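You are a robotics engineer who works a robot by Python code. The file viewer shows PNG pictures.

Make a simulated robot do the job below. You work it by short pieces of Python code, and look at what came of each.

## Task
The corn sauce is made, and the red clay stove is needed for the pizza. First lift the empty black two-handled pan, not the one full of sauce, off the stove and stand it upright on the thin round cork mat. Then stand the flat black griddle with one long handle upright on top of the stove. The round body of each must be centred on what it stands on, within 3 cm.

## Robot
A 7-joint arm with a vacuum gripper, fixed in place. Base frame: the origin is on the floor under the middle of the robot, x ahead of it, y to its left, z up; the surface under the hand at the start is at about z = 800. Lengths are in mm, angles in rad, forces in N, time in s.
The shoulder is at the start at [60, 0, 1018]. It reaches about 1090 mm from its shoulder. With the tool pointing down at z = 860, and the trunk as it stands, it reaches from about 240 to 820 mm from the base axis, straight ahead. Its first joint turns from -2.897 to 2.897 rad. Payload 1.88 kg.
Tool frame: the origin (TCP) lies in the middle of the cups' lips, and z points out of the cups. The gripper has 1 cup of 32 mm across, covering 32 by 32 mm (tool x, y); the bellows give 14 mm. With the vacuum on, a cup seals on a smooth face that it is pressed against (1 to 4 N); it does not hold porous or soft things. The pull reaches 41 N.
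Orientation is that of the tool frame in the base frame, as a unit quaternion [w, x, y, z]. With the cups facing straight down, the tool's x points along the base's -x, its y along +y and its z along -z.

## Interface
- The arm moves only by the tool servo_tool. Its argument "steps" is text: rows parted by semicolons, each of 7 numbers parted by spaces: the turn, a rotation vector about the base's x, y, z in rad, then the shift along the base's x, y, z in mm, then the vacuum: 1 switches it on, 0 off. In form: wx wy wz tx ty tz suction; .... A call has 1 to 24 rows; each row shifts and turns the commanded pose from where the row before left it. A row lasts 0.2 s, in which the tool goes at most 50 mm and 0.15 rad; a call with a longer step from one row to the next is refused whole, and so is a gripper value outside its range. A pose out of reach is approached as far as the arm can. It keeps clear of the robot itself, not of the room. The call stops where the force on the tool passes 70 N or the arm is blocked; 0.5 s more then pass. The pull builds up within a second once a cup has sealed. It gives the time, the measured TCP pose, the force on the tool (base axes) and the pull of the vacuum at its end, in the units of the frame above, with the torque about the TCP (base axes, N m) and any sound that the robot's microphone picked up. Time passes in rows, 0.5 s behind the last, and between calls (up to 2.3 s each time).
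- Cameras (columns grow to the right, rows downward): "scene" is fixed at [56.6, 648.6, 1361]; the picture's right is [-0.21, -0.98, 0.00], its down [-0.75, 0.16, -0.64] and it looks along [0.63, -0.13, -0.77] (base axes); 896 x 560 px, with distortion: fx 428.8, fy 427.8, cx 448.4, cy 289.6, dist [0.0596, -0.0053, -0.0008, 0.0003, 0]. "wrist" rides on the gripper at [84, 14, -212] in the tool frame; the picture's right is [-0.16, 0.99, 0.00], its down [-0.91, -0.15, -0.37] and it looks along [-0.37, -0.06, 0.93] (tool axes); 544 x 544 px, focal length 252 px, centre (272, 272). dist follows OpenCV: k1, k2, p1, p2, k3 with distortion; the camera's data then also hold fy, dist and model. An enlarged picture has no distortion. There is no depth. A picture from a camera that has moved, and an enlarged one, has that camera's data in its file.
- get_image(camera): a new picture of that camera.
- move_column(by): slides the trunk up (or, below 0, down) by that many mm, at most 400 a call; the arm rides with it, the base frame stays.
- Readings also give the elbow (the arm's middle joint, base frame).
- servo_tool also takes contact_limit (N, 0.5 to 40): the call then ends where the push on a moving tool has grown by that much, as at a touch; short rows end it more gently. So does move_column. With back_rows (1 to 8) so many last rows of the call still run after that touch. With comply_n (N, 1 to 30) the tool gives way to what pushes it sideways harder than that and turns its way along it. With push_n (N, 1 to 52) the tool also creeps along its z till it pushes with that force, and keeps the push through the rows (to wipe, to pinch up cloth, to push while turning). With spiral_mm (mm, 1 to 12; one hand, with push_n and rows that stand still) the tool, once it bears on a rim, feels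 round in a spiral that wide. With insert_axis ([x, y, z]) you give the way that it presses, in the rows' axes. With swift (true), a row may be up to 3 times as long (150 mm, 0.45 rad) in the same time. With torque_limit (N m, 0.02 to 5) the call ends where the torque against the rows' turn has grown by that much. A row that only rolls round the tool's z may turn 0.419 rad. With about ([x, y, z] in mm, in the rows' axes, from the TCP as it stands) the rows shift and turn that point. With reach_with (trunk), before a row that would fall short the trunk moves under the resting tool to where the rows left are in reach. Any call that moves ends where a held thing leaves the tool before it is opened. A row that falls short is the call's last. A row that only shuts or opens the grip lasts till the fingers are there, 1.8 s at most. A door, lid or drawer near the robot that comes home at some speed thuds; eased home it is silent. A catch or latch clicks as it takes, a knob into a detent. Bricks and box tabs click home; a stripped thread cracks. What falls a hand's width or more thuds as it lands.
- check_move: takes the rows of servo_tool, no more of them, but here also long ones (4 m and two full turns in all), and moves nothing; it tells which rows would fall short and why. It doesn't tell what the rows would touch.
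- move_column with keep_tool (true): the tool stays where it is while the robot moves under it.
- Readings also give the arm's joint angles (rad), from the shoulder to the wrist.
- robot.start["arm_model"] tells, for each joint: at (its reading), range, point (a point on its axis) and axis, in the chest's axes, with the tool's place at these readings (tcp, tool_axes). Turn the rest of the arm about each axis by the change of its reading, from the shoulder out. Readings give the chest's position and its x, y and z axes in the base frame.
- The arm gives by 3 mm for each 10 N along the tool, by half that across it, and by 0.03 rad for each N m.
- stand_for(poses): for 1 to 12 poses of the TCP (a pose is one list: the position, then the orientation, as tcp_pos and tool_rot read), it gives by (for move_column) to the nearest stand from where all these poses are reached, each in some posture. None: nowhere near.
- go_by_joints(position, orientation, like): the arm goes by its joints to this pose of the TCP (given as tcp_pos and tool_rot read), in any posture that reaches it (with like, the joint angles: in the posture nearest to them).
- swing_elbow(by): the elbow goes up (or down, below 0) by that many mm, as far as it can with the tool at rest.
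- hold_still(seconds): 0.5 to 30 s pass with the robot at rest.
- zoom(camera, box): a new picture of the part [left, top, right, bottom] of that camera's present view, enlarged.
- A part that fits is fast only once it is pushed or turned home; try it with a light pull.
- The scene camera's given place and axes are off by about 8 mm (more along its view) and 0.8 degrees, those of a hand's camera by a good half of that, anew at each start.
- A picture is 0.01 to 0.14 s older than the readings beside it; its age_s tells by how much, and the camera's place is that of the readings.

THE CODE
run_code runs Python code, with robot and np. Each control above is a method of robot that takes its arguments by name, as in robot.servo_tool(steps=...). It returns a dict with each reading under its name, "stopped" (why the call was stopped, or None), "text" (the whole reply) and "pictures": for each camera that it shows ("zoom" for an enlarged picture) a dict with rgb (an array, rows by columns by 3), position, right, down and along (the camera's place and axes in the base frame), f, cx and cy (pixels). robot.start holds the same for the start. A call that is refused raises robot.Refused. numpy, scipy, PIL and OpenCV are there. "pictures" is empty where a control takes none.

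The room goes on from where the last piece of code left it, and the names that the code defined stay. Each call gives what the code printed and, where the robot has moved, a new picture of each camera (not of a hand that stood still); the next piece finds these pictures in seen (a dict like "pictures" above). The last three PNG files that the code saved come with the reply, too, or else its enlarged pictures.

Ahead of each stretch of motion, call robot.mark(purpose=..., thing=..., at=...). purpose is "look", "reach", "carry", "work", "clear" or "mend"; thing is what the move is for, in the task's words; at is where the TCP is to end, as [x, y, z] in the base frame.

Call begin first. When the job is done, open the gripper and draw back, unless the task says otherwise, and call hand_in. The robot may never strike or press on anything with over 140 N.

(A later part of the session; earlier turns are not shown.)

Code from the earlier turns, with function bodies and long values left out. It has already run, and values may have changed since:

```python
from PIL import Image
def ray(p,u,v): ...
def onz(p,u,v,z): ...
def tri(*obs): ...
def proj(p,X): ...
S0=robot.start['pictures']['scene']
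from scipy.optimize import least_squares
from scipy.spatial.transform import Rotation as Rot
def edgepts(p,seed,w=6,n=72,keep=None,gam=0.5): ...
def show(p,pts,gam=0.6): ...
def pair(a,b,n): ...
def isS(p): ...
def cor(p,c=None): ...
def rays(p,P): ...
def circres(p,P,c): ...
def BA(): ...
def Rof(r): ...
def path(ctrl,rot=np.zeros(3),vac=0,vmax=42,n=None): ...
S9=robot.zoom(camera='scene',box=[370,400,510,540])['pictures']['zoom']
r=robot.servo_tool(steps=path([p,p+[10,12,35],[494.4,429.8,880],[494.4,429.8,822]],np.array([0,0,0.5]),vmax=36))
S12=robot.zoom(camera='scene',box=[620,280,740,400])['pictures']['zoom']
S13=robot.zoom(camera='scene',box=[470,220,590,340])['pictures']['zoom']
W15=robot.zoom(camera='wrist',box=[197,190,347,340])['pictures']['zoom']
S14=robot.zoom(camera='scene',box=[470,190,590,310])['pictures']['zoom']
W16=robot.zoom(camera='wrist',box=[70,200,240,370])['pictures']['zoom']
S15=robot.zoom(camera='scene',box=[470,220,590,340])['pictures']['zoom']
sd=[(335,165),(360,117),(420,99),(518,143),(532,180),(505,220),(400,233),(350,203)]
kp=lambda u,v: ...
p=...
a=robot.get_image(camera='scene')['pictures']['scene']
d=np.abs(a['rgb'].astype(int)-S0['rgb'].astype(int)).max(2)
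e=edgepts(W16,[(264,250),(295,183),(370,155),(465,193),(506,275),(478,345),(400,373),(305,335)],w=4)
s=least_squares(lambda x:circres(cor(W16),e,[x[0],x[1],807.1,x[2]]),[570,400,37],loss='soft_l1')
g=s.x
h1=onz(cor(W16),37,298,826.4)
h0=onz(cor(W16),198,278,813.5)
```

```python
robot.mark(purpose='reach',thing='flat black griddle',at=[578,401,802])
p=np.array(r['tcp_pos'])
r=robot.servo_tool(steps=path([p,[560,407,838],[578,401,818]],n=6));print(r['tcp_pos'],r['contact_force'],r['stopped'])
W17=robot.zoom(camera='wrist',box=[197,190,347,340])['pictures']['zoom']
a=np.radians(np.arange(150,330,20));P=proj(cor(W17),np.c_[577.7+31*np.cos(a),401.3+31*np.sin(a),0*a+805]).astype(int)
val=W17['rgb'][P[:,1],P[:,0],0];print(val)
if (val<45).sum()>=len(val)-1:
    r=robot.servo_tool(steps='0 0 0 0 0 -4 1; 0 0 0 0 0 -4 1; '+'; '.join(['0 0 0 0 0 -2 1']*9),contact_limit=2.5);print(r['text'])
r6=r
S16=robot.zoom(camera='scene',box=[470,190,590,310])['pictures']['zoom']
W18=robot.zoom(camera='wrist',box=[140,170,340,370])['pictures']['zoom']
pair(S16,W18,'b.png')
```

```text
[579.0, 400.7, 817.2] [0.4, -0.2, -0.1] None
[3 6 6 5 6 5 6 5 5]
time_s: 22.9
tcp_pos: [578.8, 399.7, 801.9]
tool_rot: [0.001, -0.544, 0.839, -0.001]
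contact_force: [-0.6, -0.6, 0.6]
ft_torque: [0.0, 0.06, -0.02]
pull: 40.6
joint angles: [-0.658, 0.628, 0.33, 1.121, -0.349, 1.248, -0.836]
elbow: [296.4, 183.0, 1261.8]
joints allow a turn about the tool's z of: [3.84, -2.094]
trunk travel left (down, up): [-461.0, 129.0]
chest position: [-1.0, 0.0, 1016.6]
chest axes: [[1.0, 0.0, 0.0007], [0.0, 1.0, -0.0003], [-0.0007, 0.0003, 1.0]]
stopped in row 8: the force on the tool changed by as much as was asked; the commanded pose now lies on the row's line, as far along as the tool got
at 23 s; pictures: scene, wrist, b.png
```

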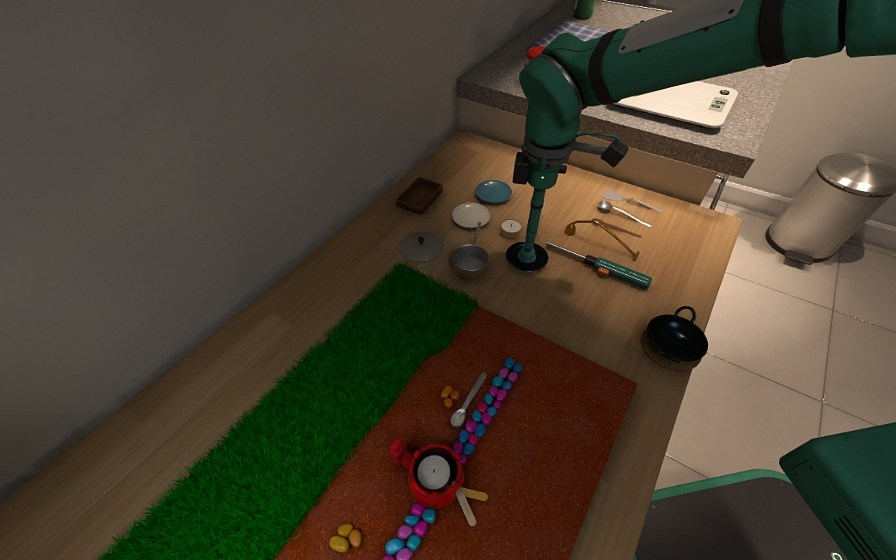

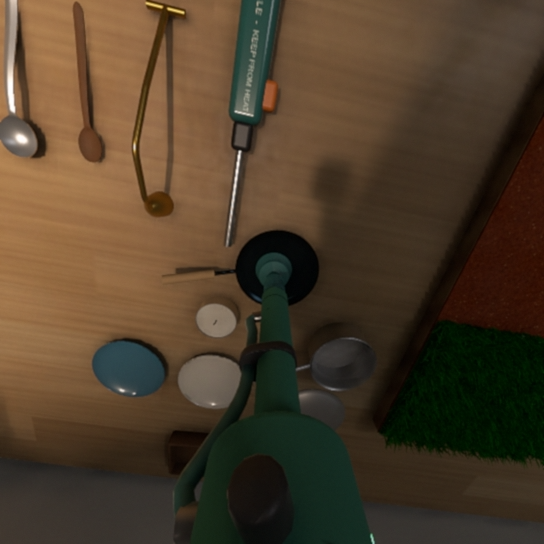

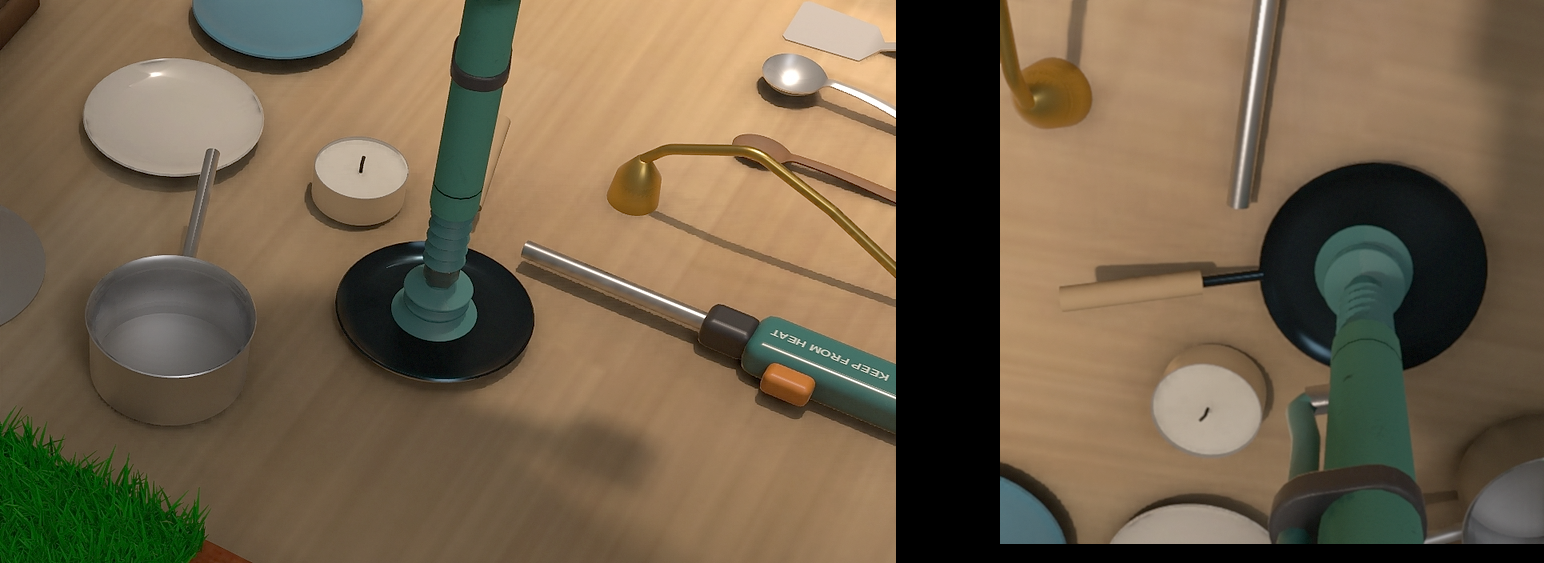

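```python
e=edgepts(W18,[(260,272),(292,197),(375,162),(455,192),(487,266),(462,337),(425,363),(295,347)],w=4,keep=lambda u,v:not(322<u<420 and v>300))
s=least_squares(lambda x:circres(cor(W18),e,[x[0],x[1],807.1,x[2]]),[570,400,37],loss='soft_l1');g=s.x
p=np.array(r['tcp_pos']);off=np.r_[g[:2]-p[:2],0];print(g.round(1),off.round(1))
turn=np.array([0,0,-0.70]);off2=Rot.from_rotvec(turn).apply(off)
goal=np.array([232.0,633.2,0])-off2;print(goal)
robot.mark(purpose='carry',thing='flat black griddle',at=[round(goal[0],1),round(goal[1],1),857])
rows=path([p,p+[0,0,35],[p[0]-5,p[1]+3,900],[goal[0]+8,goal[1]-6,930],[goal[0],goal[1],882]],turn,vac=1,vmax=36)
r=robot.servo_tool(steps=rows);print(r['text'])
r7=r
S17=robot.zoom(camera='scene',box=[370,400,510,540])['pictures']['zoom']
W19=robot.zoom(camera='wrist',box=[150,170,350,370])['pictures']['zoom']
pair(S17,W19,'b.png')
```

```text
[575.2 401.6  37.7] [-3.6  1.9  0. ]
[233.59003123 629.42661802   0.        ]
time_s: 26.9
tcp_pos: [232.2, 630.4, 884.1]
tool_rot: [-0.001, -0.224, 0.975, 0.001]
contact_force: [0.4, -0.1, -1.0]
ft_torque: [0.01, 0.0, 0.02]
pull: 40.4
joint angles: [-1.3, 0.555, 0.305, 1.063, -0.408, 1.44, 0.433]
elbow: [133.4, 270.8, 1287.4]
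joints allow a turn about the tool's z of: [2.618, -3.316]
trunk travel left (down, up): [-461.0, 129.0]
chest position: [-0.9, 0.0, 1016.6]
chest axes: [[1.0, 0.0001, 0.0006], [-0.0001, 1.0, -0.0003], [-0.0006, 0.0003, 1.0]]
at 27 s; pictures: scene, wrist, b.png
```

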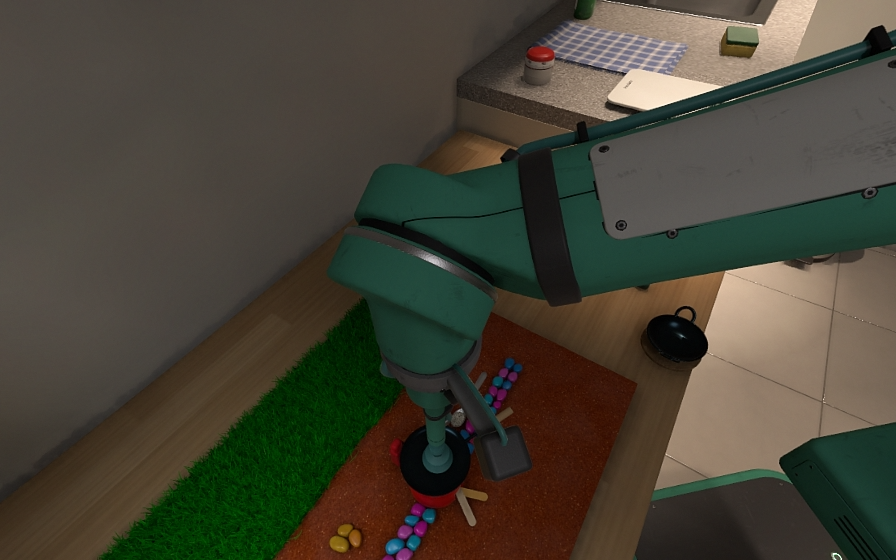

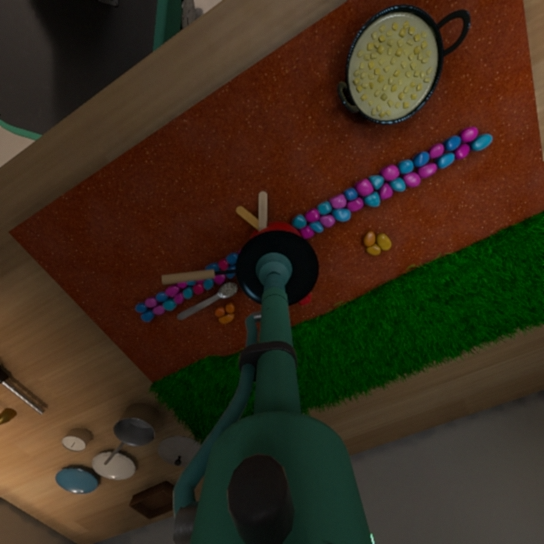

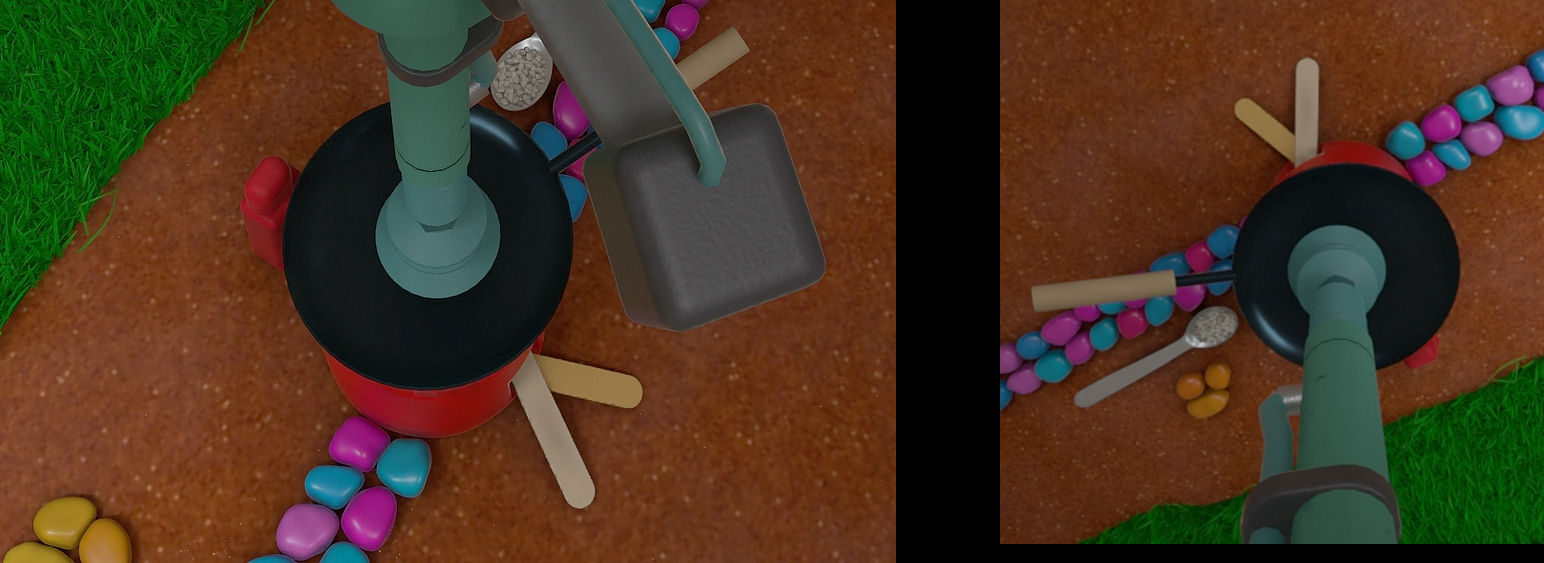

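```python
e=edgepts(S17,[(283,248),(320,150),(385,105),(520,133),(573,245),(535,343),(430,390),(325,345)],w=4,keep=lambda u,v:not(380<u<480 and v<200))
s=least_squares(lambda x:circres(cor(S17),e,[x[0],x[1],889.3,x[2]]),[232,633,37],loss='soft_l1');print(s.x.round(1))
d=np.array([232.3,633.2])-s.x[:2];print(d)
assert np.linalg.norm(d)<5
robot.mark(purpose='carry',thing='flat black griddle',at=[233.5,629.5,857])
r=robot.servo_tool(steps='; '.join(['0 0 0 %.2f %.2f -5 1'%tuple(d*0.2)]*3+['0 0 0 0 0 -4 1']+['0 0 0 0 0 -2 1']*11),contact_limit=2.5);print(r['text'])
r8=r
S18=robot.zoom(camera='scene',box=[370,400,510,540])['pictures']['zoom']
W20=robot.zoom(camera='wrist',box=[150,170,350,370])['pictures']['zoom']
pair(S18,W20,'b.png')
```

```text
[231.3 633.8  37.8]
[ 1.03127663 -0.57136327]
time_s: 29.4
tcp_pos: [231.8, 629.8, 858.9]
tool_rot: [0.003, -0.224, 0.974, -0.001]
contact_force: [0.4, 0.3, 0.2]
ft_torque: [0.0, 0.03, -0.01]
pull: 40.4
joint angles: [-1.304, 0.56, 0.335, 1.08, -0.394, 1.375, 0.464]
elbow: [134.0, 274.6, 1276.3]
joints allow a turn about the tool's z of: [2.443, -3.491]
trunk travel left (down, up): [-461.0, 129.0]
chest position: [-0.9, 0.0, 1016.6]
chest axes: [[1.0, 0.0, 0.0006], [0.0, 1.0, -0.0003], [-0.0006, 0.0003, 1.0]]
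stopped in row 10: the force on the tool changed by as much as was asked; the commanded pose now lies on the row's line, as far along as the tool got
at 29 s; pictures: scene, wrist, b.png
```

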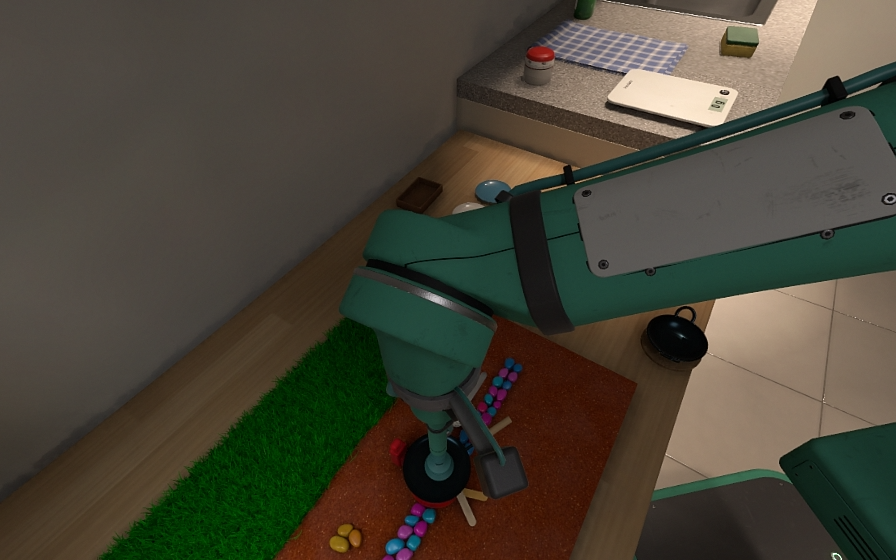

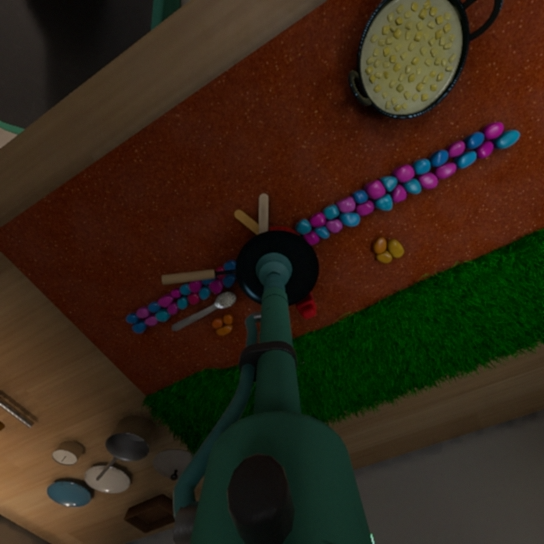

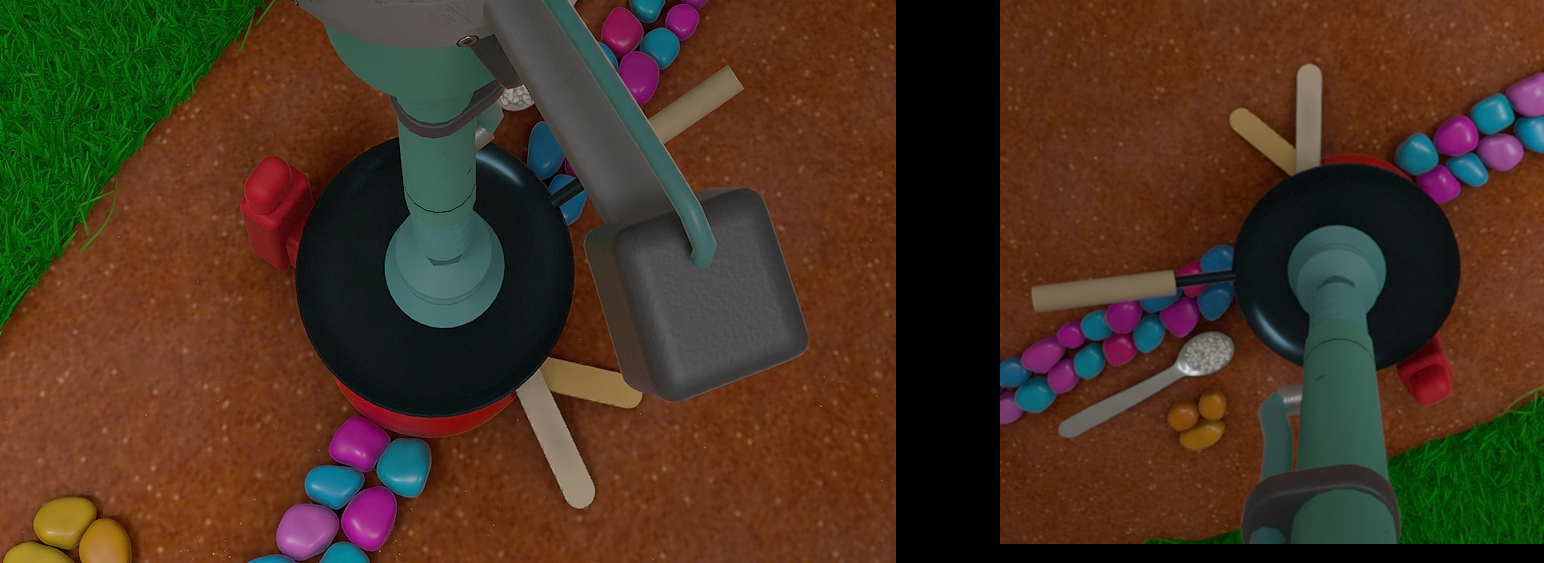

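```python
p=np.array(r['tcp_pos']);end=[270,550,980]
robot.mark(purpose='clear',thing='flat black griddle',at=end)
rows='0 0 0 0 0 0 0; 0 0 0 0 0 0 0; 0 0 0 0 0 0 0; 0 0 0 0 0 3 0; '+path([p+[0,0,3],p+[0,0,90],end],vmax=30)
r=robot.servo_tool(steps=rows);print(r['text'])
S19=robot.zoom(camera='scene',box=[370,400,510,540])['pictures']['zoom']
w=robot.get_image(camera='wrist')['pictures']['wrist'];u,v=proj(cor(w),np.array([232,633,860]))[0]
W21=robot.zoom(camera='wrist',box=[int(u-85),int(v-70),int(u+55),int(v+70)])['pictures']['zoom']
pair(S19,W21,'b.png')
S20=robot.zoom(camera='scene',box=[620,280,740,400])['pictures']['zoom']
e=edgepts(S19,[(296,275),(333,180),(398,139),(530,172),(574,275),(535,372),(435,416),(335,373)],w=6)
s=least_squares(lambda x:circres(cor(S19),e,[x[0],x[1],864,x[2]]),[232,633,37],loss='soft_l1');print('griddle',s.x.round(1),np.std(s.fun))
e=edgepts(S20,[(301,235),(330,181),(400,162),(515,202),(578,303),(548,363),(480,381),(345,325)],w=4)
s=least_squares(lambda x:circres(cor(S20),e,[x[0],x[1],826.3,x[2]]),[351,253,41],loss='soft_l1');print('pan',s.x.round(1),np.std(s.fun))
Image.fromarray(show(S20,e)).save('a.png')
```

```text
time_s: 32.8
tcp_pos: [270.5, 551.0, 977.3]
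tool_rot: [0.001, -0.224, 0.974, -0.002]
contact_force: [-0.1, 0.0, 0.3]
ft_torque: [0.05, -0.01, 0.01]
pull: 0.1
joint angles: [-1.206, 0.323, 0.284, 1.227, -0.461, 1.555, 0.297]
elbow: [134.2, 195.7, 1346.7]
joints allow a turn about the tool's z of: [2.618, -3.316]
trunk travel left (down, up): [-461.0, 129.0]
chest position: [0.5, 1.1, 1017.9]
chest axes: [[1.0, 0.0, 0.0], [0.0, 1.0, -0.0013], [0.0, 0.0013, 1.0]]
griddle [231.6 632.5  37.8] 0.2421062888517008
pan [352.2 252.2  41.3] 0.3232100343348863
at 33 s; pictures: scene, wrist, b.png, a.png
```

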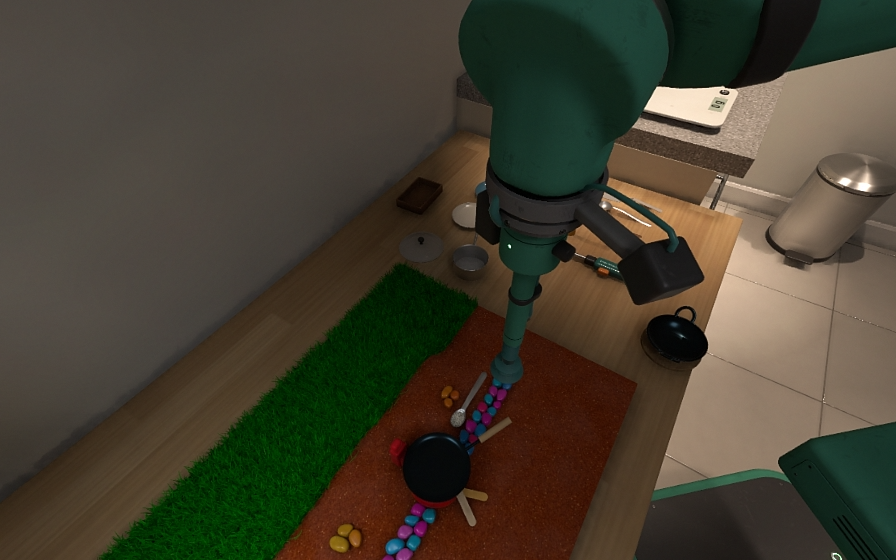

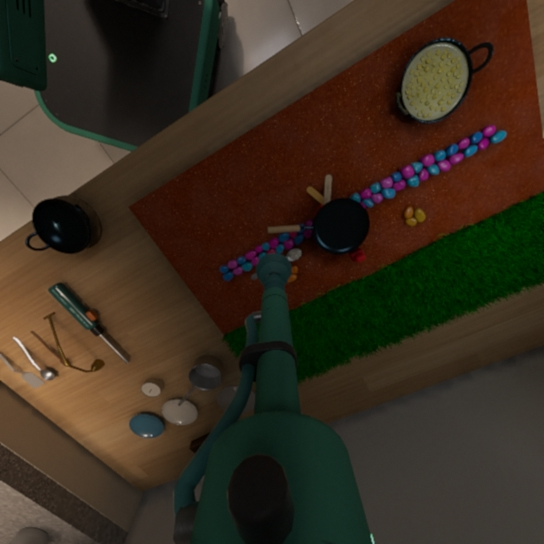

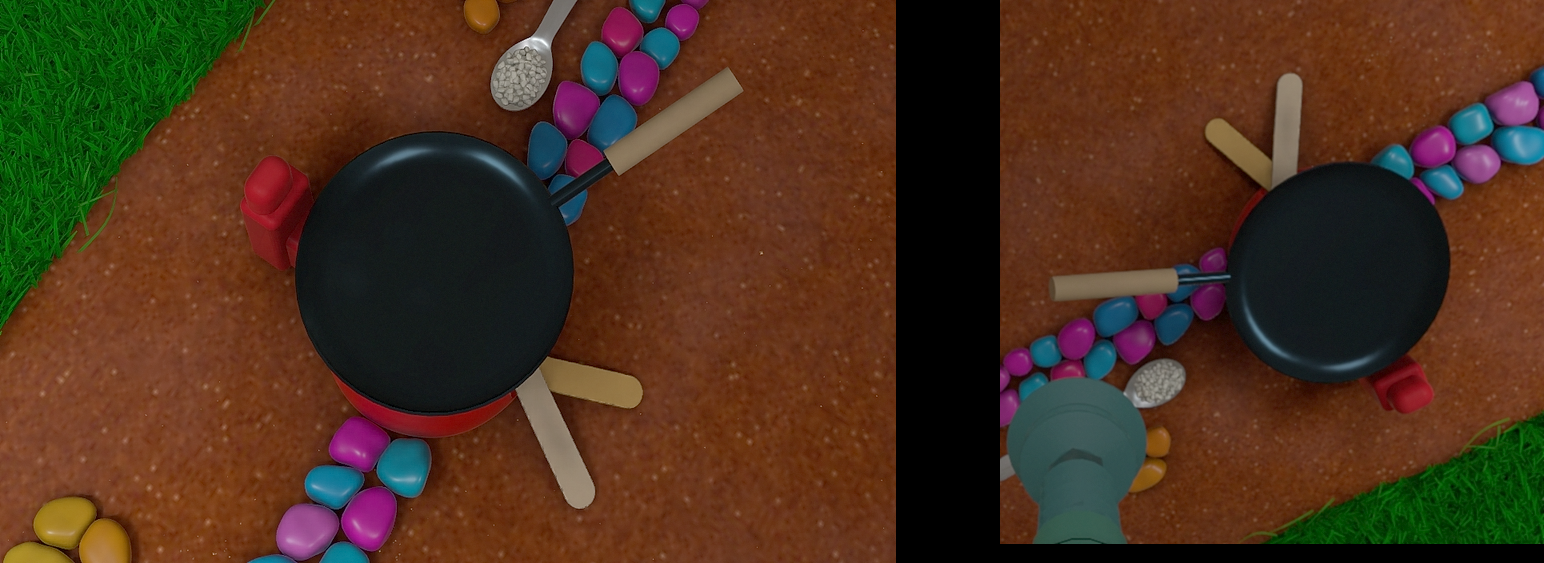

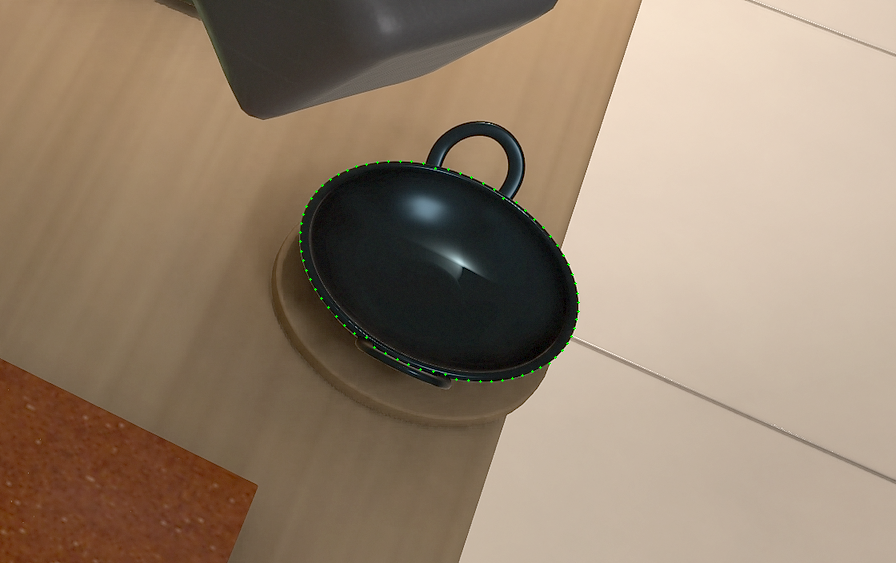

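Request:
hand_in()

```text
Handed in.
```

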